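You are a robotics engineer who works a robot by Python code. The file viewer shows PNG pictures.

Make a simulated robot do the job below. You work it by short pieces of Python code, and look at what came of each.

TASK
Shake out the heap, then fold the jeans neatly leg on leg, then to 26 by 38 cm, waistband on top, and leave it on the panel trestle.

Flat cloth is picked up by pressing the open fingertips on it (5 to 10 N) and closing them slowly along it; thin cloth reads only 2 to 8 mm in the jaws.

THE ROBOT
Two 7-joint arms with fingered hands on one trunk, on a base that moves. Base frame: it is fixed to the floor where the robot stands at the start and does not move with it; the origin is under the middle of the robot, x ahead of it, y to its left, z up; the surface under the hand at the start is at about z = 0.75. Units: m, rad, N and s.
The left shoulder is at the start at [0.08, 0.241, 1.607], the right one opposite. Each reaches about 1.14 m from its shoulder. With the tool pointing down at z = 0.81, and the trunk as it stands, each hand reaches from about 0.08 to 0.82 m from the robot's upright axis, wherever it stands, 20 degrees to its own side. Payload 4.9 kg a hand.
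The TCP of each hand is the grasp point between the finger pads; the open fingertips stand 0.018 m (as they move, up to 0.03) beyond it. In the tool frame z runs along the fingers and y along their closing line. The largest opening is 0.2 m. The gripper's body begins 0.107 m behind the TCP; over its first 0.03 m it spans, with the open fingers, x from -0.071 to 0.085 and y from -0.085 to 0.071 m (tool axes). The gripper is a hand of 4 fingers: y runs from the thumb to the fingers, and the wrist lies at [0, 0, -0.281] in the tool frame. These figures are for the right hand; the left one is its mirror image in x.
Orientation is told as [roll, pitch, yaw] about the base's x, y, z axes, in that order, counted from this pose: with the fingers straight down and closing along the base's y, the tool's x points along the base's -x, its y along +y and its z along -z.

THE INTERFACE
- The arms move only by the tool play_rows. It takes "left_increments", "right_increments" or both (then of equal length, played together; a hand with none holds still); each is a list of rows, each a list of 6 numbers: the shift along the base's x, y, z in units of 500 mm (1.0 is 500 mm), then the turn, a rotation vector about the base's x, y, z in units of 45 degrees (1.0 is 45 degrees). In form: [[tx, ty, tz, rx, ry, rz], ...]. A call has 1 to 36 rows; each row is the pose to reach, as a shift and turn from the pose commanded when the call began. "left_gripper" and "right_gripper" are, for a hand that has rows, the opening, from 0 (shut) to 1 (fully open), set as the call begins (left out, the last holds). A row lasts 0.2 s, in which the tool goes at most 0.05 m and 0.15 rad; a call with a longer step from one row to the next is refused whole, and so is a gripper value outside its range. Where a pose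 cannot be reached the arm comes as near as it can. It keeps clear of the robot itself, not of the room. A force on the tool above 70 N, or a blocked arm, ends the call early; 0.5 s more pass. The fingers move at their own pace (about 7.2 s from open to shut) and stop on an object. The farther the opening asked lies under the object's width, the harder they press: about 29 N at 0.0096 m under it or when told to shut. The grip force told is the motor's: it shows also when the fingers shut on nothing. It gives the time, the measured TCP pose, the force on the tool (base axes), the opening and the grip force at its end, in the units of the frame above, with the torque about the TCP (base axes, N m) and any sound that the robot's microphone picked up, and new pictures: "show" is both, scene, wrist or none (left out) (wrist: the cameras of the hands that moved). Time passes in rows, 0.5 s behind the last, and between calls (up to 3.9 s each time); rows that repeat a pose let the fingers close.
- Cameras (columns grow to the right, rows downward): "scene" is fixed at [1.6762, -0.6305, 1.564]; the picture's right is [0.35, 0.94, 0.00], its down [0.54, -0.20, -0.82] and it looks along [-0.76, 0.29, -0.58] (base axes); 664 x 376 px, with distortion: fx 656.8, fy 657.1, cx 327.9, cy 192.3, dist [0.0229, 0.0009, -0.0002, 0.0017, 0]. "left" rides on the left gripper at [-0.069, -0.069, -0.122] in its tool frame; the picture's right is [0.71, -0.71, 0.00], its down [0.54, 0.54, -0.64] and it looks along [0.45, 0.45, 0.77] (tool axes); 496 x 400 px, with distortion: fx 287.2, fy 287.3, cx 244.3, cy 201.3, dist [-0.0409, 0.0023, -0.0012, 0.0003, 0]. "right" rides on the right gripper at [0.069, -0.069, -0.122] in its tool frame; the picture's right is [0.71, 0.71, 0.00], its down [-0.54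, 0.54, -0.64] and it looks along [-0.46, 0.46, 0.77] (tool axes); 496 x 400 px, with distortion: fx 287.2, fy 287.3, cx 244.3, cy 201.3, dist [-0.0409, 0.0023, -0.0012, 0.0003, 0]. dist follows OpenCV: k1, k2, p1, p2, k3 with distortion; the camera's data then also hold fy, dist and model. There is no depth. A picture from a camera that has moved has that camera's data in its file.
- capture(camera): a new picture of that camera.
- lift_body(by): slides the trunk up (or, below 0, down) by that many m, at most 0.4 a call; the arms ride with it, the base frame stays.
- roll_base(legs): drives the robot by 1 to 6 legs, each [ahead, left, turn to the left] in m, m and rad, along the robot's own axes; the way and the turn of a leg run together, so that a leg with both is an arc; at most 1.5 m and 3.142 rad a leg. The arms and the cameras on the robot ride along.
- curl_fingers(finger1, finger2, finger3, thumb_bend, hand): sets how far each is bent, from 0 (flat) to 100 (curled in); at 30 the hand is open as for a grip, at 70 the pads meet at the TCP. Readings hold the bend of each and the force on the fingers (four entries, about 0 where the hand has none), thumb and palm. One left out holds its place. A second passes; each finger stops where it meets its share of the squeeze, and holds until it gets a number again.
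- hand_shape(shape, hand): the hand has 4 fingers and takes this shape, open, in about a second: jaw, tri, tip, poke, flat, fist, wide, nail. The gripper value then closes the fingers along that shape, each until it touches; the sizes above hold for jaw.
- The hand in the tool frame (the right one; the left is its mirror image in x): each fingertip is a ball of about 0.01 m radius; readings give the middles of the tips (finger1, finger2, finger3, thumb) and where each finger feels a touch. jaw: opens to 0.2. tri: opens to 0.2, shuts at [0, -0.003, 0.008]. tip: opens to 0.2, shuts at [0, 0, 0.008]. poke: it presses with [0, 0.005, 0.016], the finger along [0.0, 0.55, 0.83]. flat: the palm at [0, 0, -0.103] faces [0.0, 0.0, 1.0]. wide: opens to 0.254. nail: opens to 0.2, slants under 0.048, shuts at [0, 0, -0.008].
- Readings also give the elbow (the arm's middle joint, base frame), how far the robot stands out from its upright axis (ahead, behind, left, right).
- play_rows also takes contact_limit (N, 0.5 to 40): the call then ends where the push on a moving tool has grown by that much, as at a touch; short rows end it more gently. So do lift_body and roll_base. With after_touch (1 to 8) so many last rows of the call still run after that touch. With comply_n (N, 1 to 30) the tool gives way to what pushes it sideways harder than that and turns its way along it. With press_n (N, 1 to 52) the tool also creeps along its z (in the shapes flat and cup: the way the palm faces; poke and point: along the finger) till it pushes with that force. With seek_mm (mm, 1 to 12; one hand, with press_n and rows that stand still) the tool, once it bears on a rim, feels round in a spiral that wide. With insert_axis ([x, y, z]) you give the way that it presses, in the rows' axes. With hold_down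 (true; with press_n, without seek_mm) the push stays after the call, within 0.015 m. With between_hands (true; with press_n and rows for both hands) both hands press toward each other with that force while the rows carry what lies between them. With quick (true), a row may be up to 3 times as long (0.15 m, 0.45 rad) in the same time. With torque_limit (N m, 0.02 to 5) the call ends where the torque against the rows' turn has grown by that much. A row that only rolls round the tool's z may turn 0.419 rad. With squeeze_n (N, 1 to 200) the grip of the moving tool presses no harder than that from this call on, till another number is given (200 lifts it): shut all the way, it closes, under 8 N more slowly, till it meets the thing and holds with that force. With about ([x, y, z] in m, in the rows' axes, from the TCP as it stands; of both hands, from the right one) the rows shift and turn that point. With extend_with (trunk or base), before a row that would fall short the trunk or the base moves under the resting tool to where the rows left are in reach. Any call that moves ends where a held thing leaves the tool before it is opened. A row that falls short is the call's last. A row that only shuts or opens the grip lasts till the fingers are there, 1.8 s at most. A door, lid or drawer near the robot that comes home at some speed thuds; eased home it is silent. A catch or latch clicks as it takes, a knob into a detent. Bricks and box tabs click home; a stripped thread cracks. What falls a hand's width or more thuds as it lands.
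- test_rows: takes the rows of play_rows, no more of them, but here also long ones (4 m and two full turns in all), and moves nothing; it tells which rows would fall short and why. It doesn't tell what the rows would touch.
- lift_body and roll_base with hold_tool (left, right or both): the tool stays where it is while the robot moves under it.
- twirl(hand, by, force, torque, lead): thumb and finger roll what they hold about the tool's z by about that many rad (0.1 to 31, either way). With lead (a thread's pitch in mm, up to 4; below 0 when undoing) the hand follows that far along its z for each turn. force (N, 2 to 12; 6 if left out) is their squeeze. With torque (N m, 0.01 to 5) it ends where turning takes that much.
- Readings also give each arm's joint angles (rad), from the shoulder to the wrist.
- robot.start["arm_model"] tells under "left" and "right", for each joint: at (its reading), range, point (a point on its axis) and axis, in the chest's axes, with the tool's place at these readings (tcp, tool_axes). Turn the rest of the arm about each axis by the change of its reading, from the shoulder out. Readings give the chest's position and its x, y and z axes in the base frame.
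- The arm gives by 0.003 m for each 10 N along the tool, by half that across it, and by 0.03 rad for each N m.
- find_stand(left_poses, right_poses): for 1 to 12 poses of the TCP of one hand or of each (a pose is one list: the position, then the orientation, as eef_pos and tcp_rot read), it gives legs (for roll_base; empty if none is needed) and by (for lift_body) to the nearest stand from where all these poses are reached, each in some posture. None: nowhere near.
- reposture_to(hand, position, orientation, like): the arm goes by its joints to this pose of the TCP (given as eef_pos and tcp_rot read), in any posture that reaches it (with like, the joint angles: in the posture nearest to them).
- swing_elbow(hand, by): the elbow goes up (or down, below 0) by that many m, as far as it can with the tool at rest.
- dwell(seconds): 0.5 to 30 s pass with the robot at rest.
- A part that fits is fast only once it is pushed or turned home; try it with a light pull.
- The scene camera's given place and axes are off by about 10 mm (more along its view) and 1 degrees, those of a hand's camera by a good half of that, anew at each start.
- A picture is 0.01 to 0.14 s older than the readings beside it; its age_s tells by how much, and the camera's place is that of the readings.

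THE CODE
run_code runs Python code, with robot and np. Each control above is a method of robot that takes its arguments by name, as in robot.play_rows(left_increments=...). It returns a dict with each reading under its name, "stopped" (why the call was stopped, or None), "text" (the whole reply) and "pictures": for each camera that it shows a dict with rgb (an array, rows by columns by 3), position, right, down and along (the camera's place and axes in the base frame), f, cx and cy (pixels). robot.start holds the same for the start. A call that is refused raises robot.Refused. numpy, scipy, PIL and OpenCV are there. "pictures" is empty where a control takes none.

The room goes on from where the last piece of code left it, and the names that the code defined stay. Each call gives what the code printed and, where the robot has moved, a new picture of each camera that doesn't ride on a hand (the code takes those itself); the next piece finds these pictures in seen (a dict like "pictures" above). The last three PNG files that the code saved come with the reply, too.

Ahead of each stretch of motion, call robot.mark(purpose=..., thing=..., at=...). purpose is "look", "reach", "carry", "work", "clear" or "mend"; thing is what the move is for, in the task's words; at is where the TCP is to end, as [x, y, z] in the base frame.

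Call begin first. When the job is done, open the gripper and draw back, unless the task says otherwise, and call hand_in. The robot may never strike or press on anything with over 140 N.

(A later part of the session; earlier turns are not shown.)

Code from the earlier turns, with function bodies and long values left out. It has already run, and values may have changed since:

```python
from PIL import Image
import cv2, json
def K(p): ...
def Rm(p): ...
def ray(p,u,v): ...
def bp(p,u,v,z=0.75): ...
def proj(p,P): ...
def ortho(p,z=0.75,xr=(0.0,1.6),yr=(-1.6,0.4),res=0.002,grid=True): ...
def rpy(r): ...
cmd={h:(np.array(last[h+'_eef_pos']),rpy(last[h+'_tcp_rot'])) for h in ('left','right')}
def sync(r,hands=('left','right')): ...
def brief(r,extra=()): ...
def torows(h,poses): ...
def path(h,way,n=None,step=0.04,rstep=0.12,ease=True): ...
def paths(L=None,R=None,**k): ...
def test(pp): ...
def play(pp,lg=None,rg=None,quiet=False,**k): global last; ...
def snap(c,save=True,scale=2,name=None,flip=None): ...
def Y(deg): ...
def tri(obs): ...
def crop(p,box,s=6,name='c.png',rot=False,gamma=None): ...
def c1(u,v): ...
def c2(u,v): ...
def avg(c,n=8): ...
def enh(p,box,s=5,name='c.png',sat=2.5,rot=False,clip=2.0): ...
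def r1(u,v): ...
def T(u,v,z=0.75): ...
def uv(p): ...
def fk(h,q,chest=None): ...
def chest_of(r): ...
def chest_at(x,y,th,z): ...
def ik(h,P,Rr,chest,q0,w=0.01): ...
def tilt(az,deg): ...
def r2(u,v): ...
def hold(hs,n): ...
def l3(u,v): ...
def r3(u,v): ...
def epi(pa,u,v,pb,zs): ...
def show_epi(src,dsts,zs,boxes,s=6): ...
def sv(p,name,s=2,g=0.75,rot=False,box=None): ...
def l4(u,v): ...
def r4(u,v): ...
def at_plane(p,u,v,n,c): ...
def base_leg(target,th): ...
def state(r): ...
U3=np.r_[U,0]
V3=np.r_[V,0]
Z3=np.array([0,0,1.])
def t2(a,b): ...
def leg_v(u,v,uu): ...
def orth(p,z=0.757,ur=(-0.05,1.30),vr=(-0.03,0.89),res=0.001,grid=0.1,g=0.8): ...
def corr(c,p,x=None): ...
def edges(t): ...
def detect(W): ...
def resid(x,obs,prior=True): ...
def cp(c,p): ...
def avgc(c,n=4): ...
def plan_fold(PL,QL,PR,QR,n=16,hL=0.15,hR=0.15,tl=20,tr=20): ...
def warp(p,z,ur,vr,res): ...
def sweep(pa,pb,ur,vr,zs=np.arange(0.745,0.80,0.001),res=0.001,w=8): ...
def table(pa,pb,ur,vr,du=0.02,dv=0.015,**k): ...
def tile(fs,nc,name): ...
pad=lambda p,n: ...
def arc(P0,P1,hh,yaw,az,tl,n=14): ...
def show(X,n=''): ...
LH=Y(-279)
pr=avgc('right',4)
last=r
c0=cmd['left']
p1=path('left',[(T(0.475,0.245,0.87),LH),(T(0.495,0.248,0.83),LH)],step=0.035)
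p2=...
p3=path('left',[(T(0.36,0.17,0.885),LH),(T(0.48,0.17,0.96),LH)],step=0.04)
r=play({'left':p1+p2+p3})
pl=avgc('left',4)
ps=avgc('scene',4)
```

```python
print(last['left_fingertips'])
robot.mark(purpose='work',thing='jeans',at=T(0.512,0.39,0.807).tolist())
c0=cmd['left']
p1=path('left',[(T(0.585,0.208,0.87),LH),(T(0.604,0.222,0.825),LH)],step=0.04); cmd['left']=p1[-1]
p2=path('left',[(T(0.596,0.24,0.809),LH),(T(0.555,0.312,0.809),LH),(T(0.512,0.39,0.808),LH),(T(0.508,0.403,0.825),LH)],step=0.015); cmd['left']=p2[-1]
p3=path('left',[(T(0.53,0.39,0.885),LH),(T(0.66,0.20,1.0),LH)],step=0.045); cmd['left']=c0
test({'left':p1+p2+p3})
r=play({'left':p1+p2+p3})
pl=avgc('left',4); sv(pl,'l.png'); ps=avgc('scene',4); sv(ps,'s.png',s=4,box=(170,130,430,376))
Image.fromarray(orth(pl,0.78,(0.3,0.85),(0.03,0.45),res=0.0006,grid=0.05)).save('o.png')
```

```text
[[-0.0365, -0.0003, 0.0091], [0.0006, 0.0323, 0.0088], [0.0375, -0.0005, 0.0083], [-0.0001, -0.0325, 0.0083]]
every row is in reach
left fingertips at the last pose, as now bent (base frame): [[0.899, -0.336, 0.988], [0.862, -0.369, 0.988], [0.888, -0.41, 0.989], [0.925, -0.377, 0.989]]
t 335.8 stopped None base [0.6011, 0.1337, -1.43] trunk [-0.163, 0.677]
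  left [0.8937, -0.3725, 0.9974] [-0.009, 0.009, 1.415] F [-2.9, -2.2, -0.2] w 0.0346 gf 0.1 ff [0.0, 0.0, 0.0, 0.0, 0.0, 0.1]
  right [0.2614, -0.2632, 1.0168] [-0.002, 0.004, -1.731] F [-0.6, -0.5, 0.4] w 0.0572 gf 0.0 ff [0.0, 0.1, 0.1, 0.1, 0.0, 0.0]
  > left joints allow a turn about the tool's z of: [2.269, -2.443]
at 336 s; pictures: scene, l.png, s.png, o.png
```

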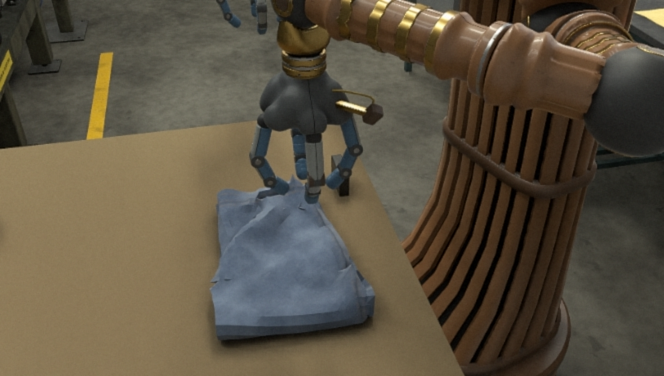

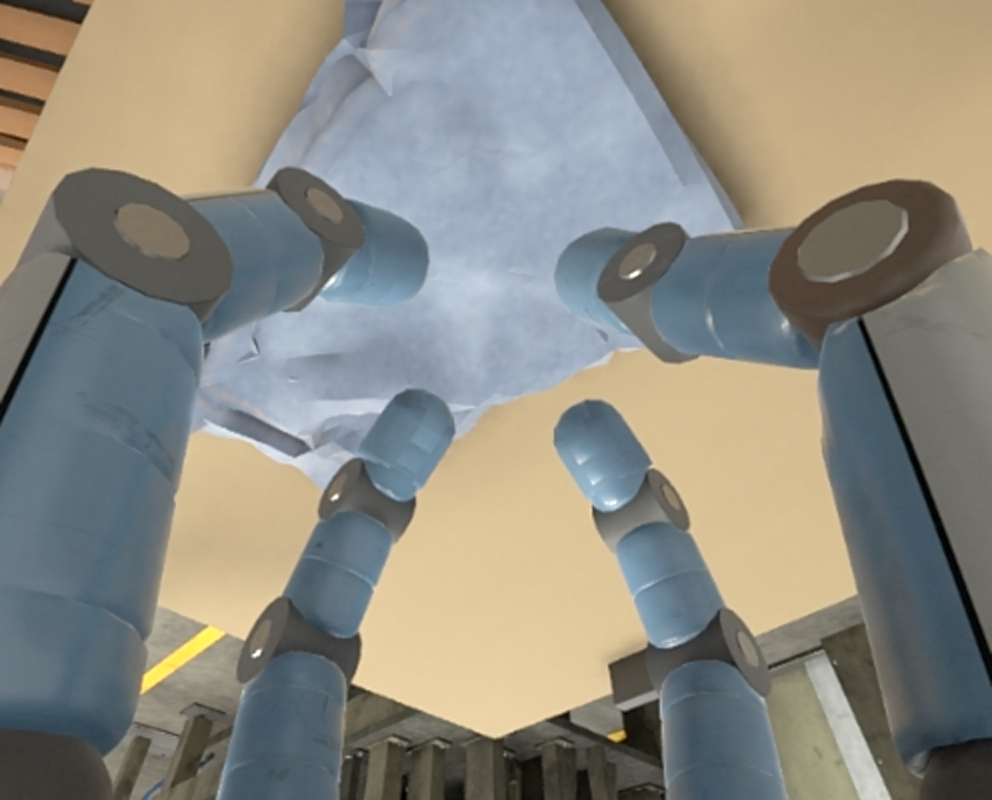

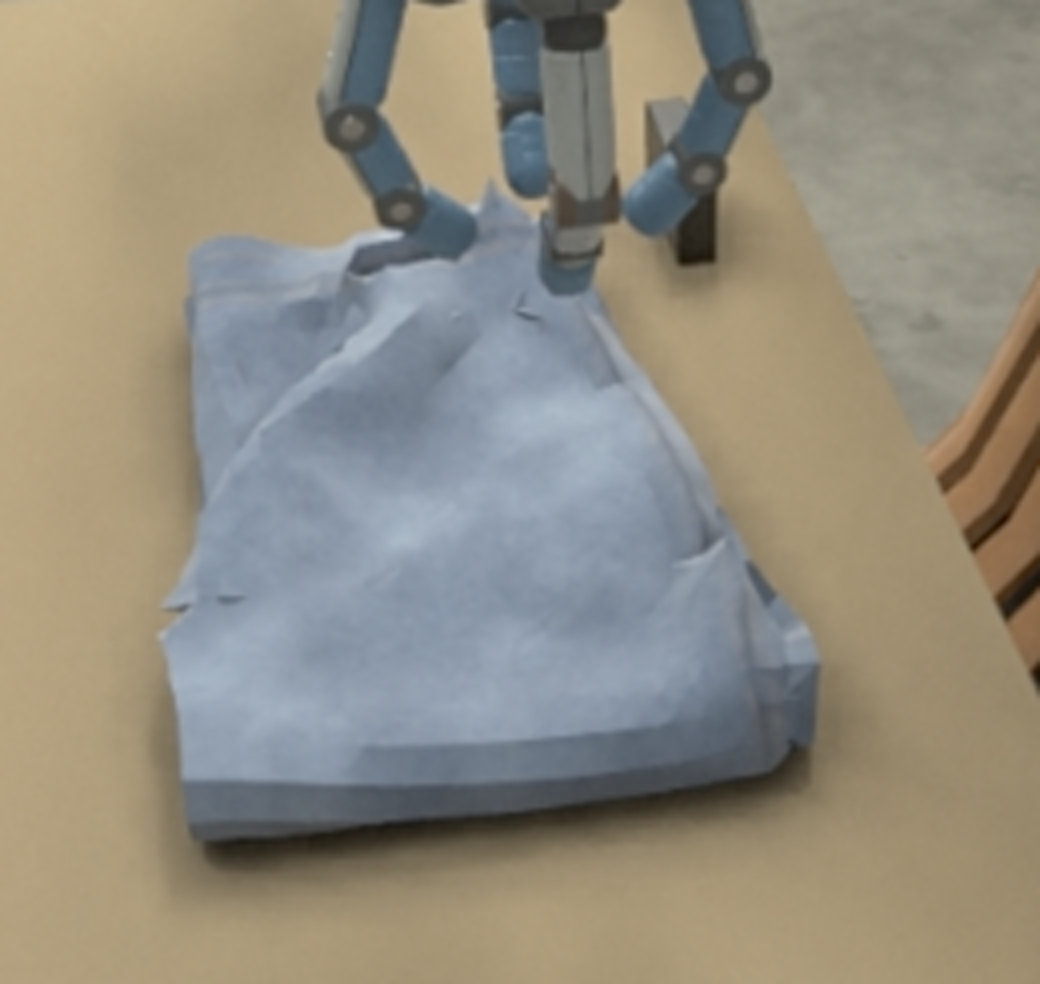

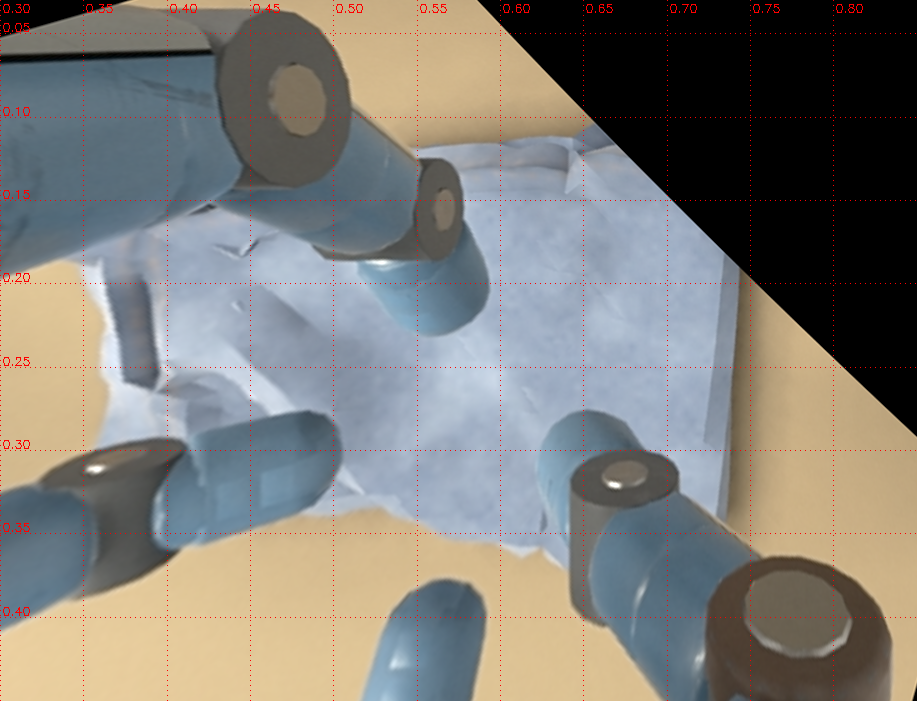

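```python
pl10=pl; ps10=ps
Image.fromarray(orth(ps,0.765,(0.3,0.85),(0.03,0.45),res=0.0006,grid=0.05)).save('o2.png')
enh(ps,(205,165,390,350),s=6,name='e.png',sat=2)
enh(pl,(80,0,390,260),s=4,name='c.png',sat=2)
table(pl,ps,(0.38,0.74),(0.125,0.365),zs=np.arange(0.76,0.84,0.001),w=10)
```

```text
v\u      0.38    0.40    0.42    0.44    0.46    0.48    0.50    0.52    0.54    0.56    0.58    0.60    0.62    0.64    0.66    0.68    0.70    0.72    0.74
0.125       -       -       -       -       -       -       -       -       -       -       -   35/58       -       -       -       -       -       -       -
0.140       -       -       -       -       -       -       -       -       -       -       -       -   36/68       -   38/57       -       -       -       -
0.155       -   17/57       -       -       -       -       -       -       -       -       -       -   34/73   34/65   35/65       -       -       -       -
0.170       -   18/65       -       -       -       -       -       -       -       -       -       -   33/72   32/77   29/77   28/70   41/60       -       -
0.185       -   89/55   55/62       -   41/66       -       -       -       -       -       -       -   32/61   31/76   27/88   27/73   33/55       -       -
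0.200       -   39/60   42/74   41/61   37/75   42/76   56/68   70/60       -       -       -       -   30/60   29/78   27/83   27/68   32/56   54/60       -
0.215       -   44/71   44/82   46/70   42/74   43/76   30/74   67/66       -       -       -       -   29/60   28/81   27/83   27/73   31/59   34/70   44/55
0.230       -   45/78   45/87   46/74   43/76   39/80   30/79       -       -       -       -       -   29/60   27/77   26/84   27/75   31/63   33/68   44/71
0.245   44/57   41/78   40/82   21/79   36/82   47/77   23/69   33/69       -       -   27/59   30/78   29/71   27/59   26/68   26/62   32/65   34/63   45/72
0.260   39/77   39/86   10/72   20/76   35/72   52/56       -       -   33/64   29/70   29/78   31/85   30/66       -       -       -   33/56   12/61   47/70
0.275   37/79   39/71       -       -       -       -       -       -       -   37/68   32/76   31/75       -       -       -       -       -   13/62   48/71
0.290       -       -       -       -       -       -       -       -   42/56   40/78   37/72   34/65   35/56       -       -       -       -       -   10/76
0.305       -       -       -       -       -       -       -       -       -   44/75   40/73   38/68       -       -       -       -       -   31/60   10/81
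0.320       -       -       -       -       -       -       -       -       -       -   44/62   43/61       -       -       -       -       -       -   10/80
0.335       -       -       -       -       -       -       -   18/55       -       -   79/55   79/62       -       -       -       -       -       -   10/74
0.350       -       -       -       -       -       -   20/67   18/59       -       -       -       -       -       -       -       -       -       -       -
0.365       -       -       -       -       -       -   20/64       -       -       -       -       -       -       -       -       -       -       -       -
at 336 s; pictures: o2.png, e.png, c.png
```

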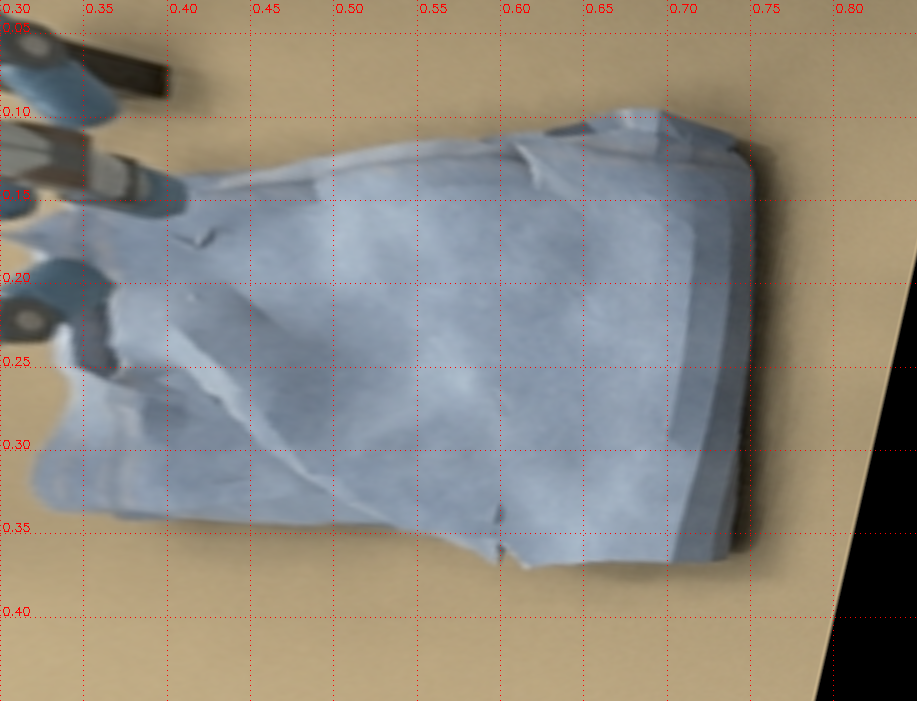

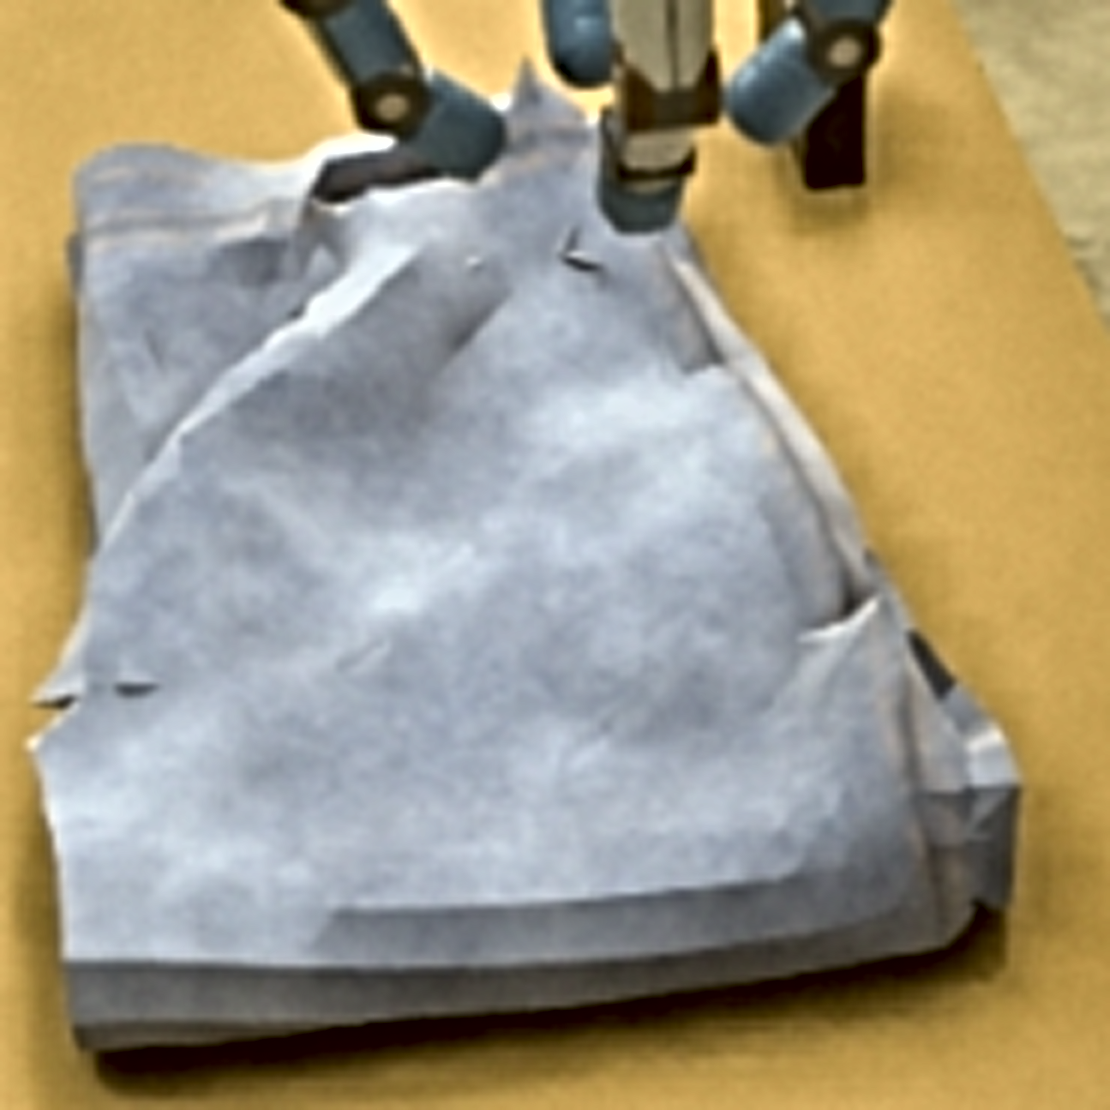

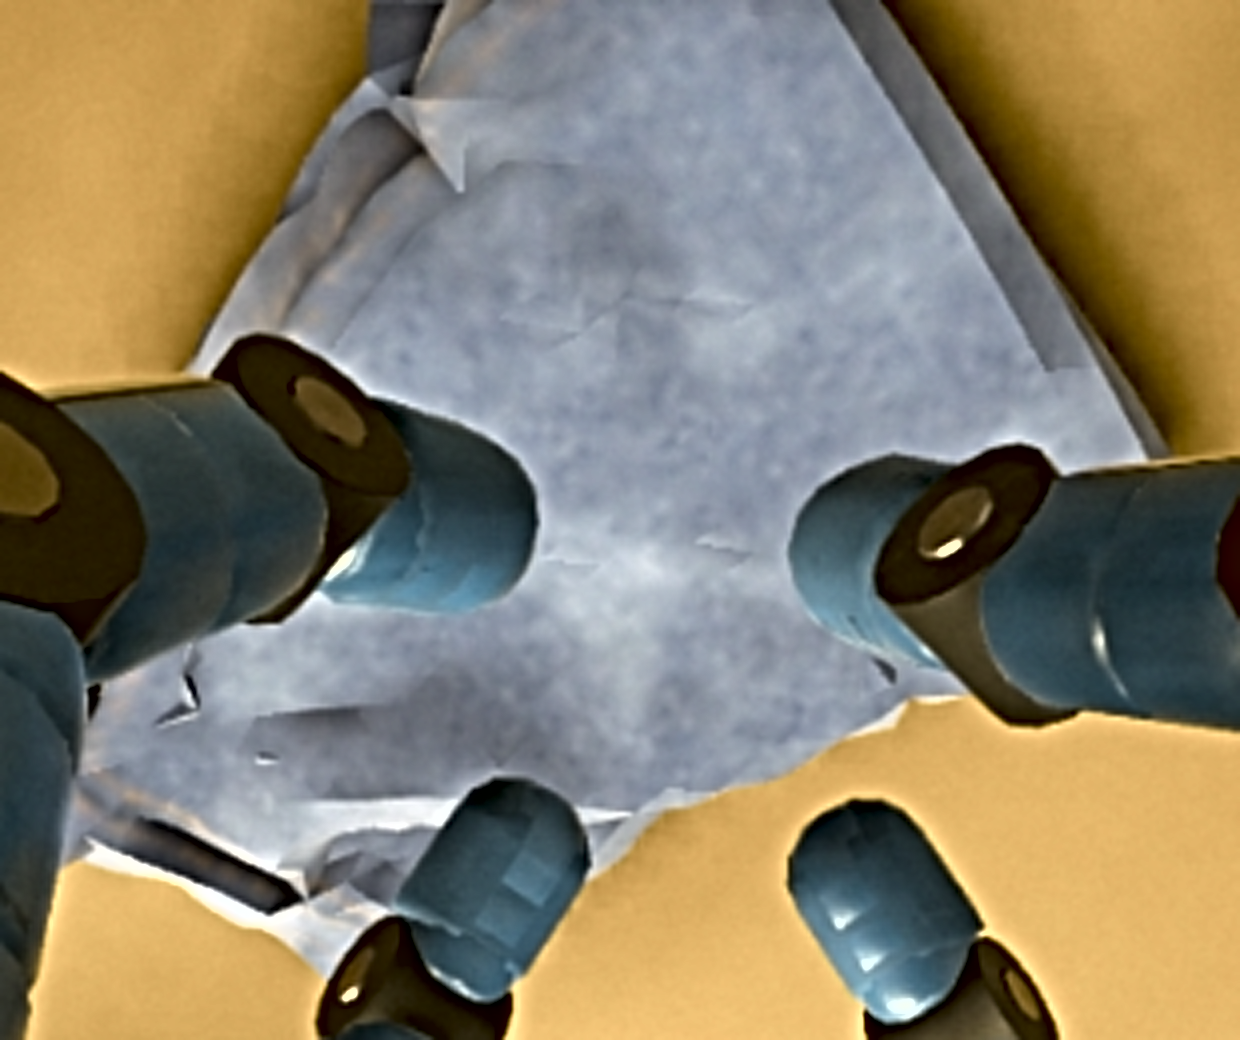

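```python
robot.mark(purpose='mend',thing='jeans pleat',at=T(0.42,0.30,0.80).tolist())
r=play(paths(L=[(T(0.47,0.29,0.87),LH),(T(0.442,0.297,0.83),LH),(T(0.442,0.297,0.81),LH)],step=0.04),quiet=True)
r=play(hold(['left'],7),press_n=3); print(r['left_fingertips'])
pa=avgc('left',3); sv(pa,'l0.png')
P0=cmd['left'][0].copy(); R0=cmd['left'][1]
d=-0.021*U3+0.005*V3
r=play({'left':[(P0+d*k,R0) for k in (0.12,0.35,0.6,0.85,1.0)]})
pl=avgc('left',4); sv(pl,'l.png'); ps=avgc('scene',4); sv(ps,'s.png',s=4,box=(170,130,430,376))
```

```text
t 339.9 stopped None base [0.6011, 0.1337, -1.43] trunk [-0.163, 0.677]
  left [0.663, -0.4342, 0.799] [-0.007, 0.004, 1.416] F [-0.8, -1.4, -0.6] w 0.0346 gf 0.1 ff [0.1, 0.0, 0.0, 0.0, 0.0, 0.1]
  right [0.2611, -0.2631, 1.0167] [-0.002, 0.004, -1.731] F [-0.9, -0.3, -0.4] w 0.0572 gf 0.2 ff [0.0, 0.0, 0.0, 0.0, 0.0, 0.0]
  > left joints allow a turn about the tool's z of: [2.618, -3.316]
[[-0.0377, 0.0002, 0.0088], [-0.0006, 0.032, 0.0091], [0.0372, 0.0, 0.008], [-0.0001, -0.0325, 0.0083]]
t 341.3 stopped None base [0.6011, 0.1337, -1.43] trunk [-0.163, 0.677]
  left [0.6419, -0.4352, 0.7991] [-0.009, 0.004, 1.416] F [1.8, -1.1, 0.1] w 0.0346 gf 0.0 ff [0.0, 0.0, 0.0, 0.1, 0.0, 0.0]
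  right [0.2611, -0.2631, 1.0166] [-0.002, 0.004, -1.731] F [-0.9, -0.2, -0.4] w 0.0572 gf 0.0 ff [0.0, 0.1, 0.0, 0.0, 0.0, 0.1]
  > left joints allow a turn about the tool's z of: [2.618, -3.316]
at 341 s; pictures: scene, l0.png, l.png, s.png
```

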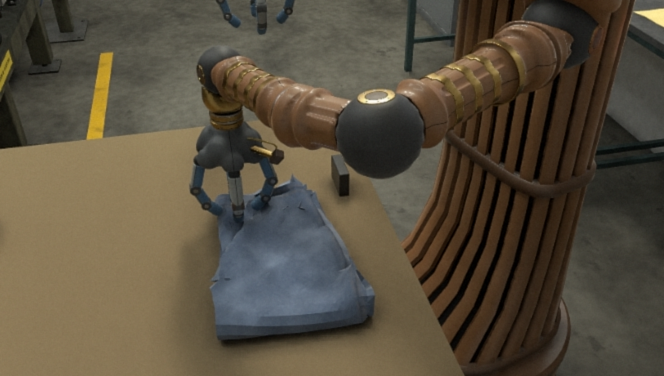

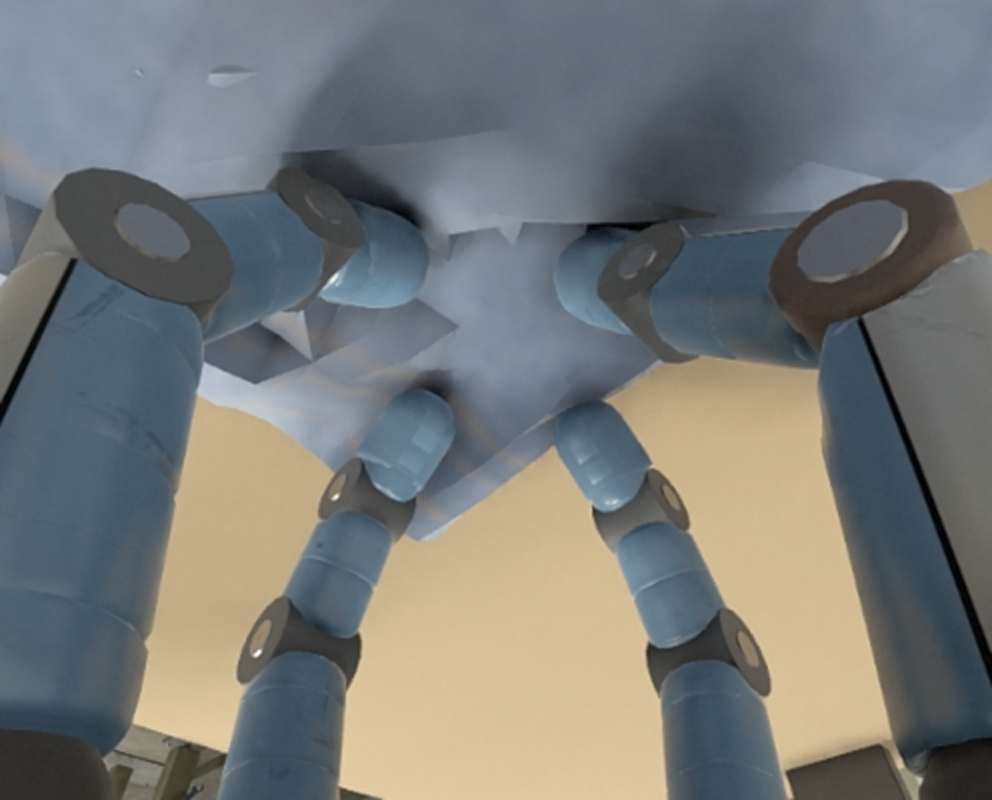

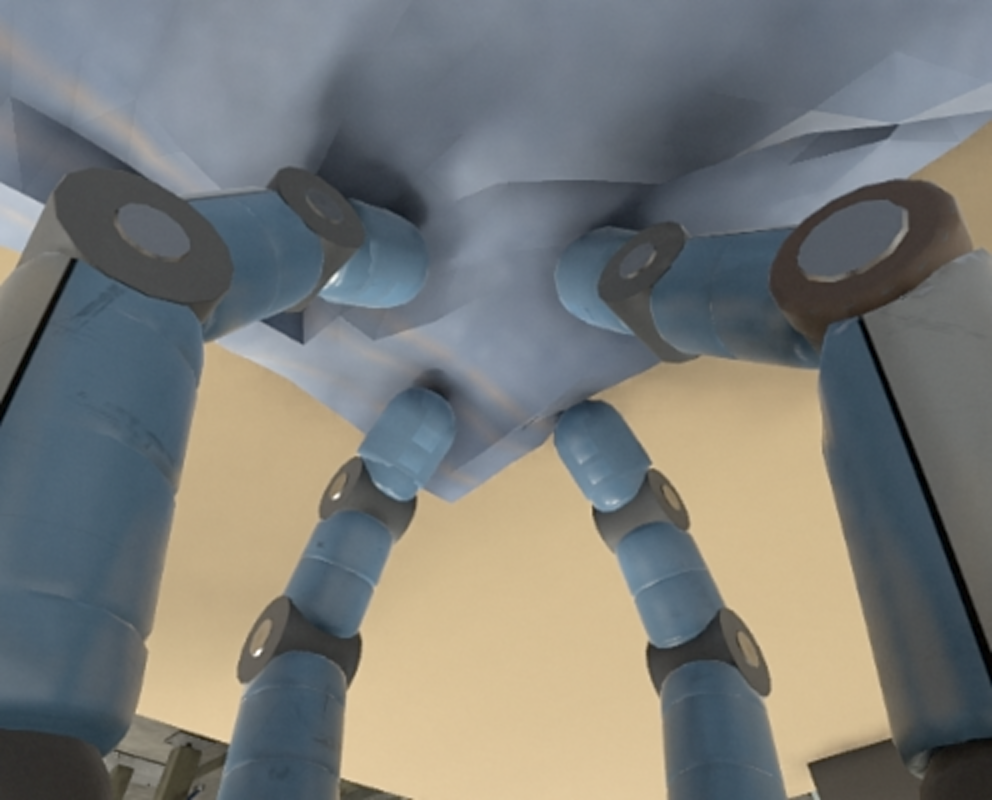

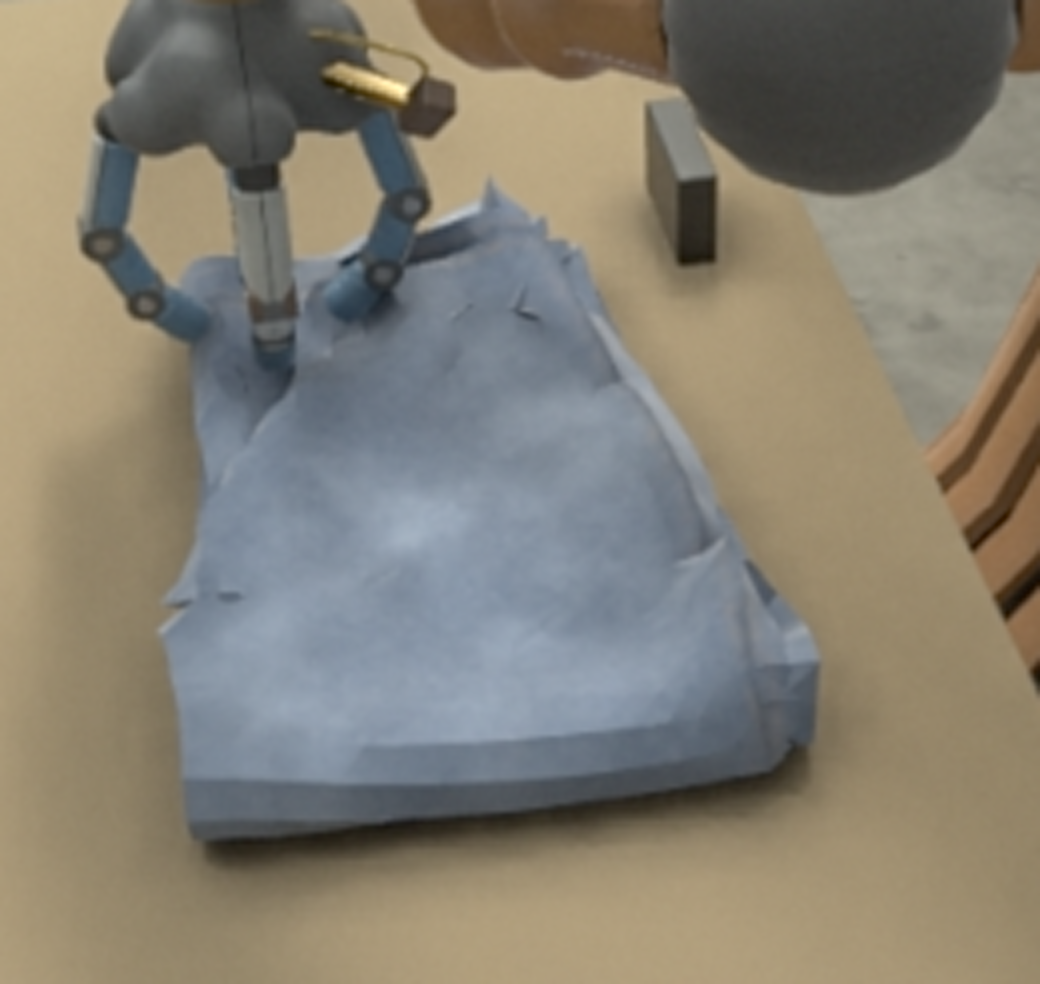

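```python
robot.mark(purpose='mend',thing='jeans pleat',at=T(0.402,0.306,0.792).tolist())
r=play(hold(['left'],6),press_n=5); print(r['left_fingertips'])
pa=avgc('left',3); sv(pa,'l0.png')
P0=cmd['left'][0].copy(); R0=cmd['left'][1]
d=-0.017*U3+0.005*V3
r=play({'left':[(P0+d*k,R0) for k in (0.15,0.45,0.8,1.0)]})
pl=avgc('left',4); sv(pl,'l.png'); ps=avgc('scene',4); sv(ps,'s.png',s=4,box=(170,130,430,376))
```

```text
t 343.0 stopped None base [0.6011, 0.1337, -1.43] trunk [-0.163, 0.677]
  left [0.642, -0.4359, 0.7945] [-0.009, 0.004, 1.416] F [0.4, 0.0, 2.9] w 0.0346 gf 0.0 ff [0.0, 0.1, 0.0, 0.0, 0.0, 0.0]
  right [0.2611, -0.263, 1.0167] [-0.002, 0.004, -1.731] F [-0.9, -0.2, -0.4] w 0.0572 gf 0.2 ff [0.0, 0.0, 0.0, 0.0, 0.0, 0.0]
  > left joints allow a turn about the tool's z of: [2.618, -3.316]
[[-0.0377, 0.0002, 0.0088], [-0.0001, 0.0307, 0.008], [0.0372, 0.0, 0.008], [0.0004, -0.033, 0.0084]]
t 344.2 stopped None base [0.6011, 0.1337, -1.43] trunk [-0.163, 0.677]
  left [0.625, -0.4381, 0.7938] [-0.011, 0.002, 1.414] F [1.4, -1.1, -0.3] w 0.0349 gf 0.1 ff [0.0, 0.0, 0.0, 0.0, 0.0, 0.0]
  right [0.2612, -0.2631, 1.0167] [-0.002, 0.004, -1.731] F [-0.8, -0.2, -0.4] w 0.0572 gf 0.1 ff [0.0, 0.1, 0.1, 0.0, 0.1, 0.1]
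  > left joints allow a turn about the tool's z of: [2.618, -3.316]
at 344 s; pictures: scene, l0.png, l.png, s.png
```

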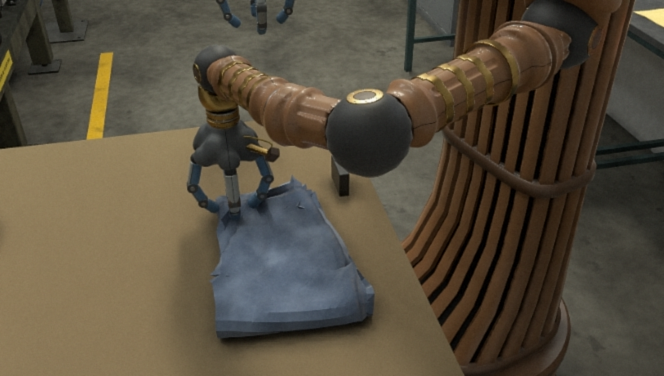

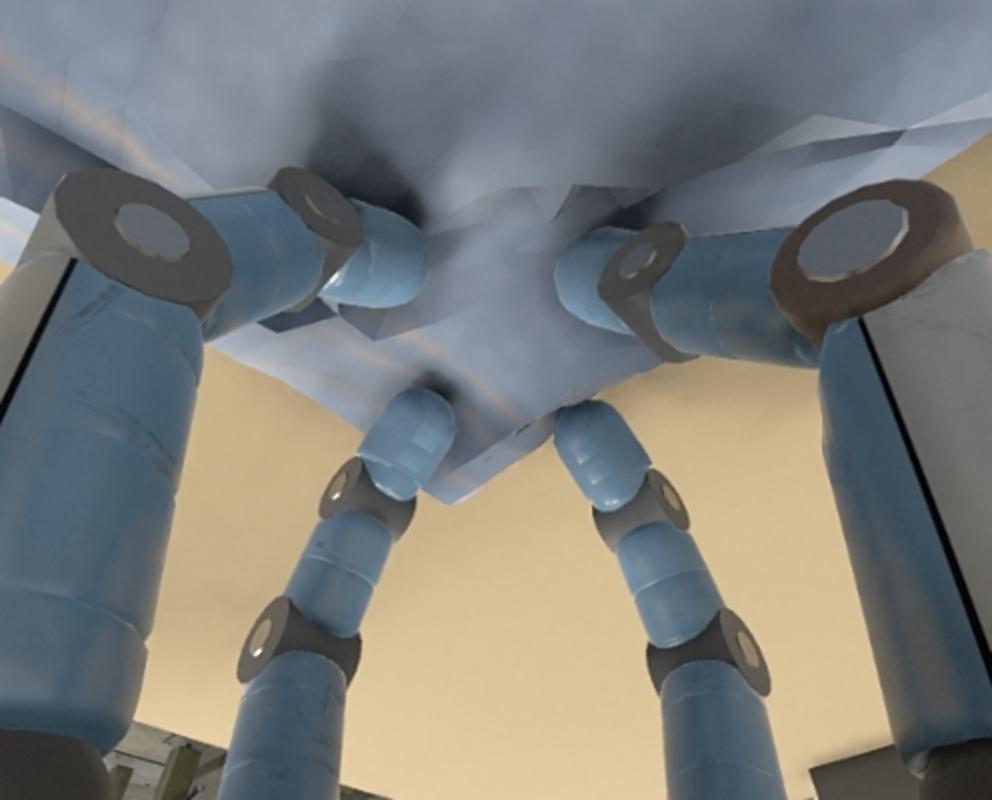

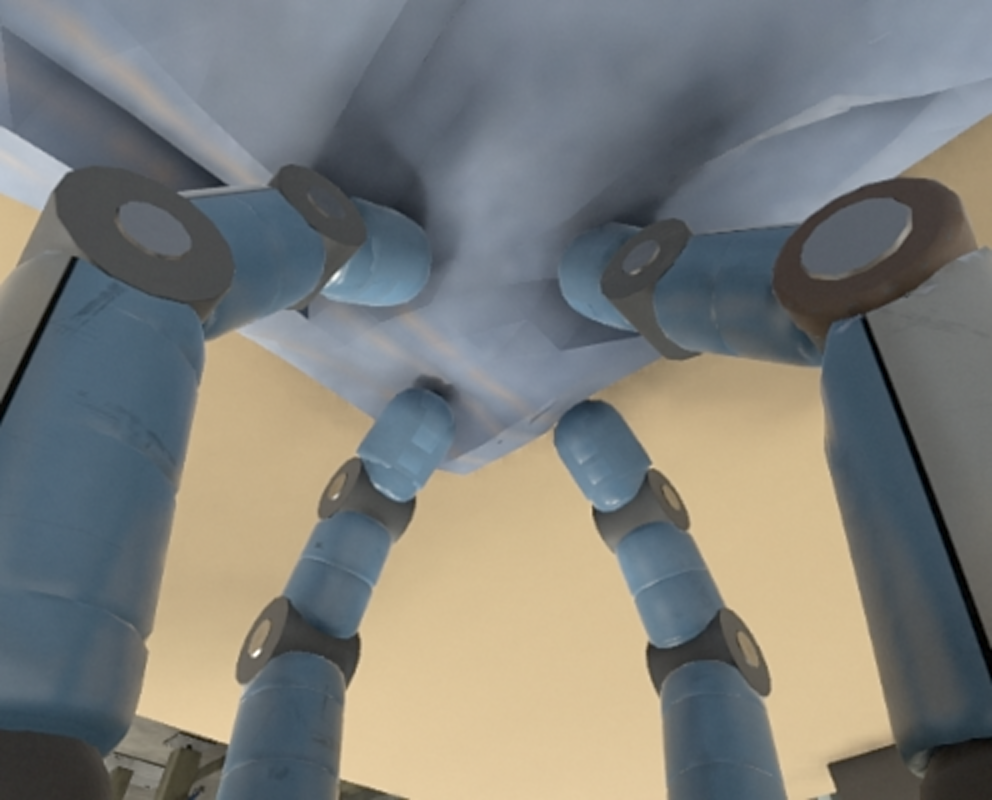

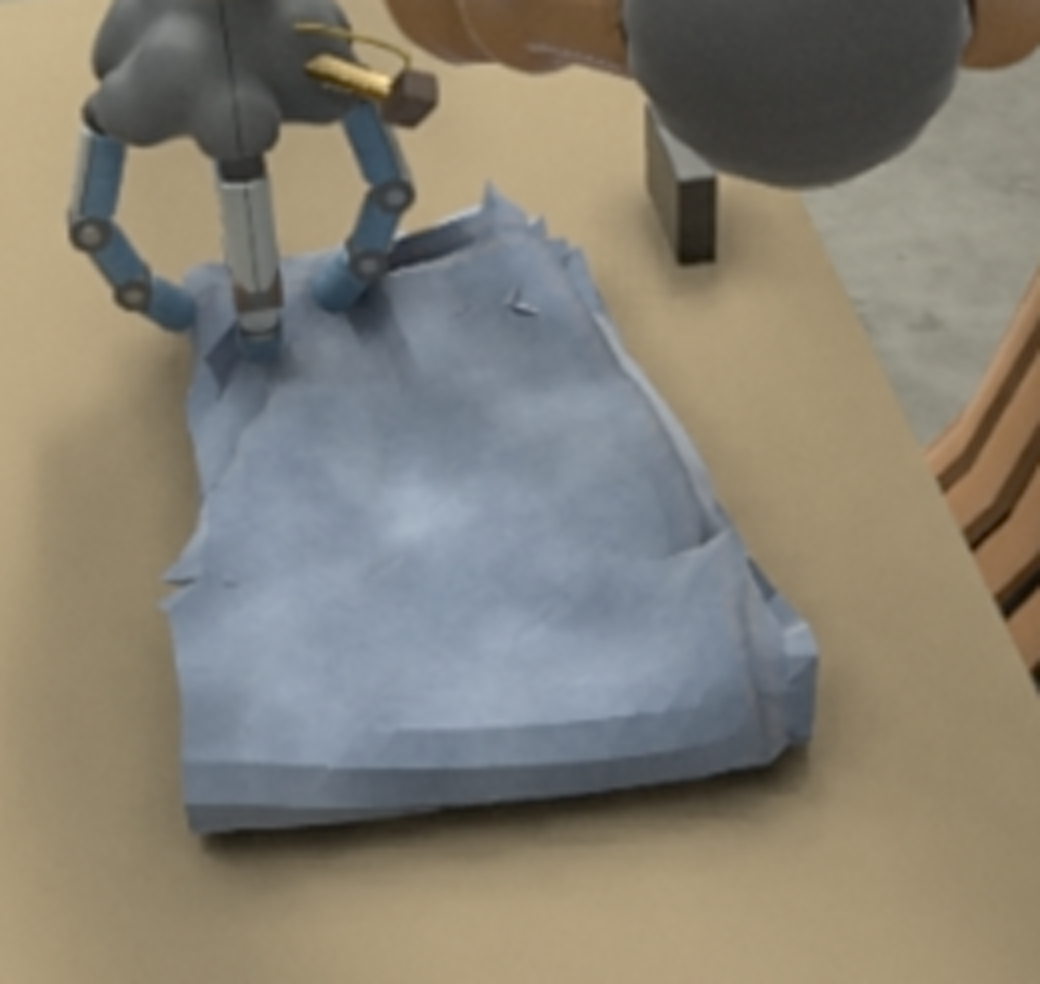

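```python
robot.mark(purpose='clear',thing='jeans',at=T(0.80,0.06,1.06).tolist())
P0=cmd['left'][0].copy()
r=play({'left':[(P0+Z3*z,LH) for z in (0.01,0.03,0.06)]},quiet=True)
pL=path('left',[(T(0.48,0.27,0.95),LH),(T(0.80,0.06,1.06),LH)],step=0.035)
pp={'left':pL,'right':[cmd['right']]*len(pL)}
test(pp)
r=play(pp,lg=1.0,rg=1.0); print(r['left_shape'],r['right_shape'])
pl=avgc('left',4); sv(pl,'l.png'); ps=avgc('scene',4); sv(ps,'s.png',s=4,box=(170,130,430,376))
Image.fromarray(orth(pl,0.775,(0.3,0.85),(0.03,0.45),res=0.0006,grid=0.05)).save('o.png')
```

```text
every row is in reach
left fingertips at the last pose, as now bent (base frame): [[1.059, -0.219, 1.051], [1.021, -0.251, 1.052], [1.047, -0.293, 1.052], [1.085, -0.261, 1.052]]
right fingertips at the last pose, as now bent (base frame): [[0.269, -0.213, 1.009], [0.313, -0.271, 1.009], [0.253, -0.312, 1.009], [0.21, -0.254, 1.009]]
t 349.1 stopped None base [0.6011, 0.1337, -1.43] trunk [-0.159, 0.681]
  left [1.0534, -0.2565, 1.0599] [0.002, 0.0, 1.412] F [-0.9, -1.2, -2.5] w 0.1984 gf 0.1 ff [0.0, 0.0, 0.0, 0.0, 0.1, 0.0]
  right [0.2619, -0.2632, 1.0169] [-0.002, 0.004, -1.731] F [-1.3, 0.4, -0.1] w 0.1987 gf 0.1 ff [0.0, 0.0, 0.0, 0.0, 0.0, 0.1]
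  > left joints allow a turn about the tool's z of: [2.094, -4.189]
  > right joints allow a turn about the tool's z of: [3.491, -2.618]
tip tip
at 349 s; pictures: scene, l.png, s.png, o.png
```

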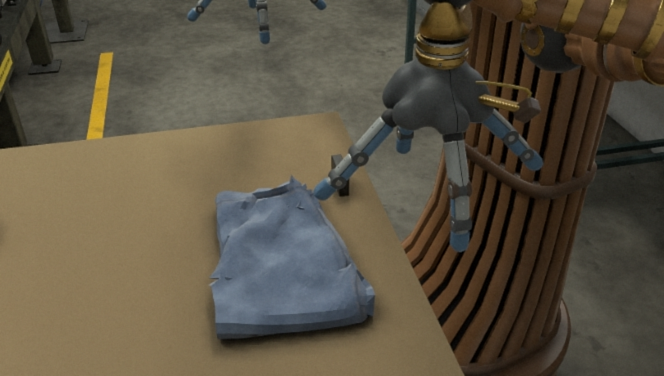

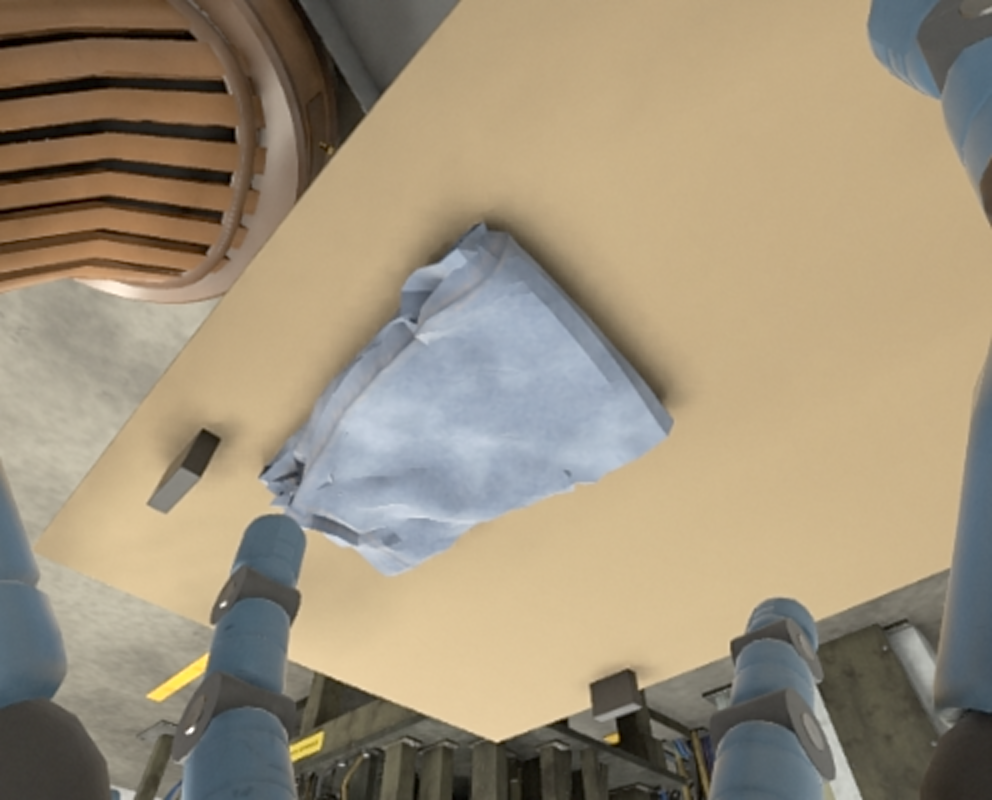

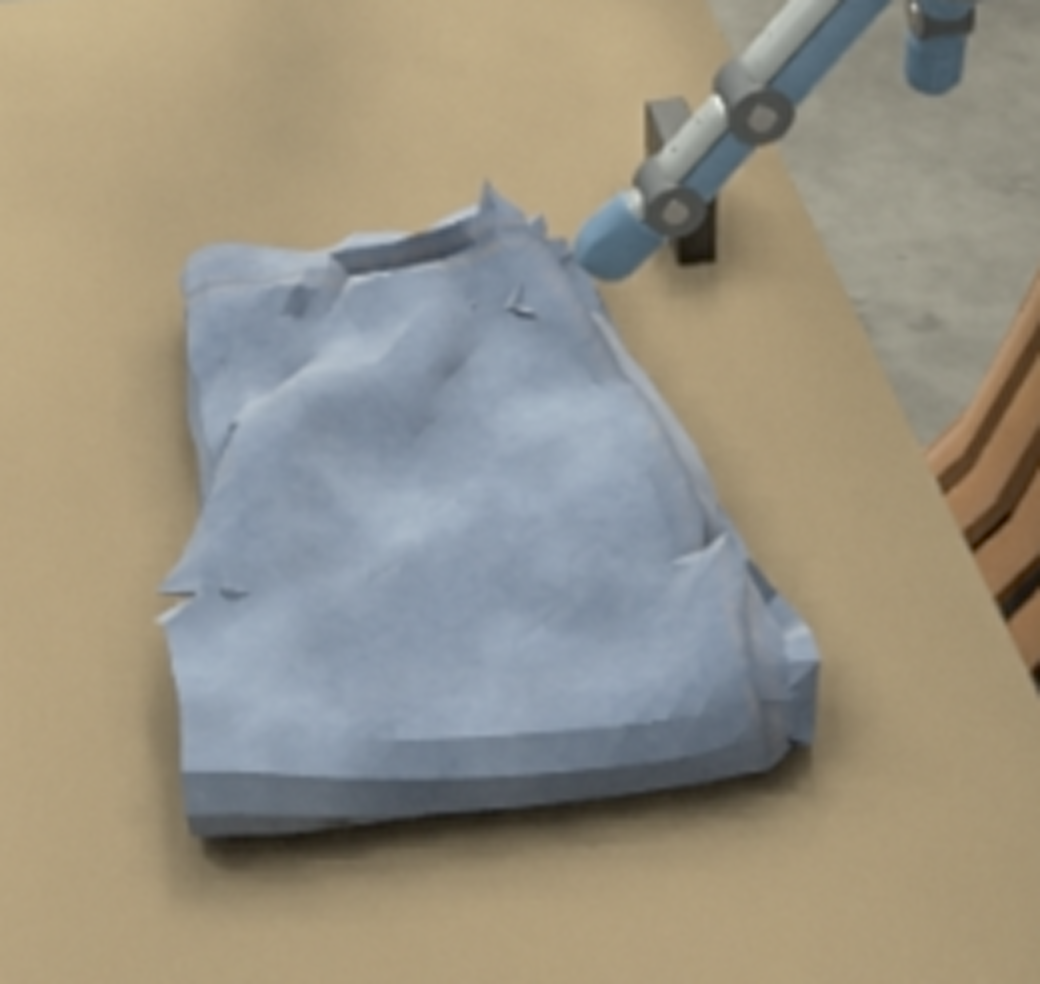

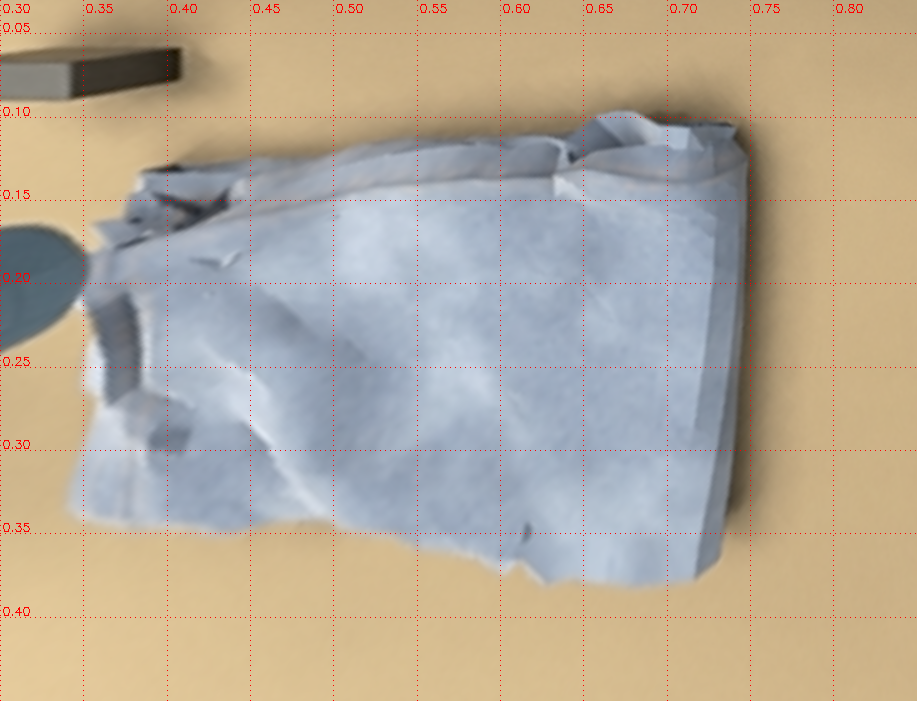

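```python
S=lambda x,y:(ps,170+x/4-.4,130+y/4-.4); L_=lambda x,y:(pl,x/2-.25,y/2-.25)
pts={}
for nm,obs in {'waist inner':[L_(392,576),S(195,250)],'crotch':[L_(592,484),S(160,620)],'b inner top':[L_(668,436),S(183,772)],'b inner low':[L_(673,421),S(190,833)],'b outer':[L_(508,233),S(775,765)],'outer tip':[L_(483,224),S(812,742)],'outer bulge':[L_(415,270),S(803,620)],'a outer':[L_(260,476),S(582,250)]}.items():
    X,e=tri(obs); pts[nm]=uv(X); show(X,nm); print('   ',e)
def mask(p,z):
    im=orth(p,z,(0.25,0.85),(0.03,0.45),res=0.001,grid=0).astype(int)
    m=((im[...,2]-im[...,0])>4).astype(np.uint8); m=cv2.morphologyEx(m,cv2.MORPH_CLOSE,np.ones((5,5),np.uint8)); return m
# silhouette intersection over heights
tot=np.zeros_like(mask(ps,0.76))
for z in np.arange(0.752,0.80,0.004): tot|=mask(ps,z)&mask(pl,z)
c=max(cv2.findContours(tot,cv2.RETR_EXTERNAL,cv2.CHAIN_APPROX_NONE)[0],key=cv2.contourArea)
print('hull rect',cv2.minAreaRect(c),cv2.boundingRect(c),cv2.contourArea(c))
P=np.array(list(pts.values())+[[0.368,0.24]],np.float32)*1000; print('points rect',cv2.minAreaRect(P))
table(pl,ps,(0.38,0.74),(0.14,0.35),dv=0.03,zs=np.arange(0.76,0.83,0.001),w=10)
enh(pl,(115,95,350,300),s=5,name='c.png',sat=2)
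```

```text
waist inner [0.357 0.333] 0.784
    [array([-0.1,  0.1]), array([0. , 0.1])]
crotch [0.63  0.369] 0.787
    [array([-0.,  0.]), array([0., 0.])]
b inner top [0.721 0.365] 0.788
    [array([-0. ,  0.1]), array([0.1, 0.1])]
b inner low [0.732 0.368] 0.769
    [array([ 0.3, -1.7]), array([-1.2, -1.7])]
b outer [0.745 0.129] 0.762
    [array([-0. , -0.4]), array([-0.3, -0.2])]
outer tip [0.737 0.111] 0.762
    [array([-0. , -0.2]), array([-0.2, -0.1])]
outer bulge [0.676 0.098] 0.771
    [array([0. , 0.3]), array([0.2, 0.1])]
a outer [0.379 0.135] 0.767
    [array([-0.1,  0.2]), array([0.1, 0.2])]
hull rect ((280.2513427734375, 204.6222381591797), (268.2123718261719, 447.35394287109375), 89.37724304199219) (56, 69, 448, 270) 97424.0
points rect ((551.0464477539062, 227.2672119140625), (376.3354187011719, 273.23712158203125), 3.2545759677886963)
v\u      0.38    0.40    0.42    0.44    0.46    0.48    0.50    0.52    0.54    0.56    0.58    0.60    0.62    0.64    0.66    0.68    0.70    0.72    0.74
0.140   41/62       -       -       -       -       -       -       -       -   39/62   60/55   60/59   40/66       -       -   44/55   45/85       -       -
0.170       -       -   52/72   51/65   42/66   41/68       -   30/79   33/85   33/89   33/82   33/74   32/79   30/81   27/81   28/66   33/67   34/83   29/57
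0.200       -   38/79   43/78   67/66   25/88   25/92   25/91   25/92   27/90   28/93   28/93   29/89   29/91   29/87   25/90   26/74   31/74   33/89   59/61
0.230   42/93   37/92   38/79   41/75   39/74   33/81   26/89   27/91   26/83   26/90   28/92   29/90   28/87   27/87   25/91   26/82   31/75   33/87   30/61
0.260   35/86   31/80   28/73   30/69   35/82   38/84   37/66   29/71   29/74   27/85   27/91   29/92   28/89   27/78   26/78   28/66   33/81   34/80       -
0.290   35/77   38/86   32/69   27/89   28/89   36/75   45/72   50/80   40/72   38/79   35/73   28/74   30/85   30/78   30/84   31/77   33/77   30/57       -
0.320   35/84   36/84   37/72   35/67   32/61   33/55       -       -   48/68   48/69   45/80   43/72   41/77   36/86   32/83   33/85   34/90   33/62       -
0.350   35/78   36/73   36/68   38/55   24/61   24/72       -       -       -       -   38/59       -       -   38/70   39/83   41/60       -   37/83   38/60
at 349 s; pictures: c.png
```

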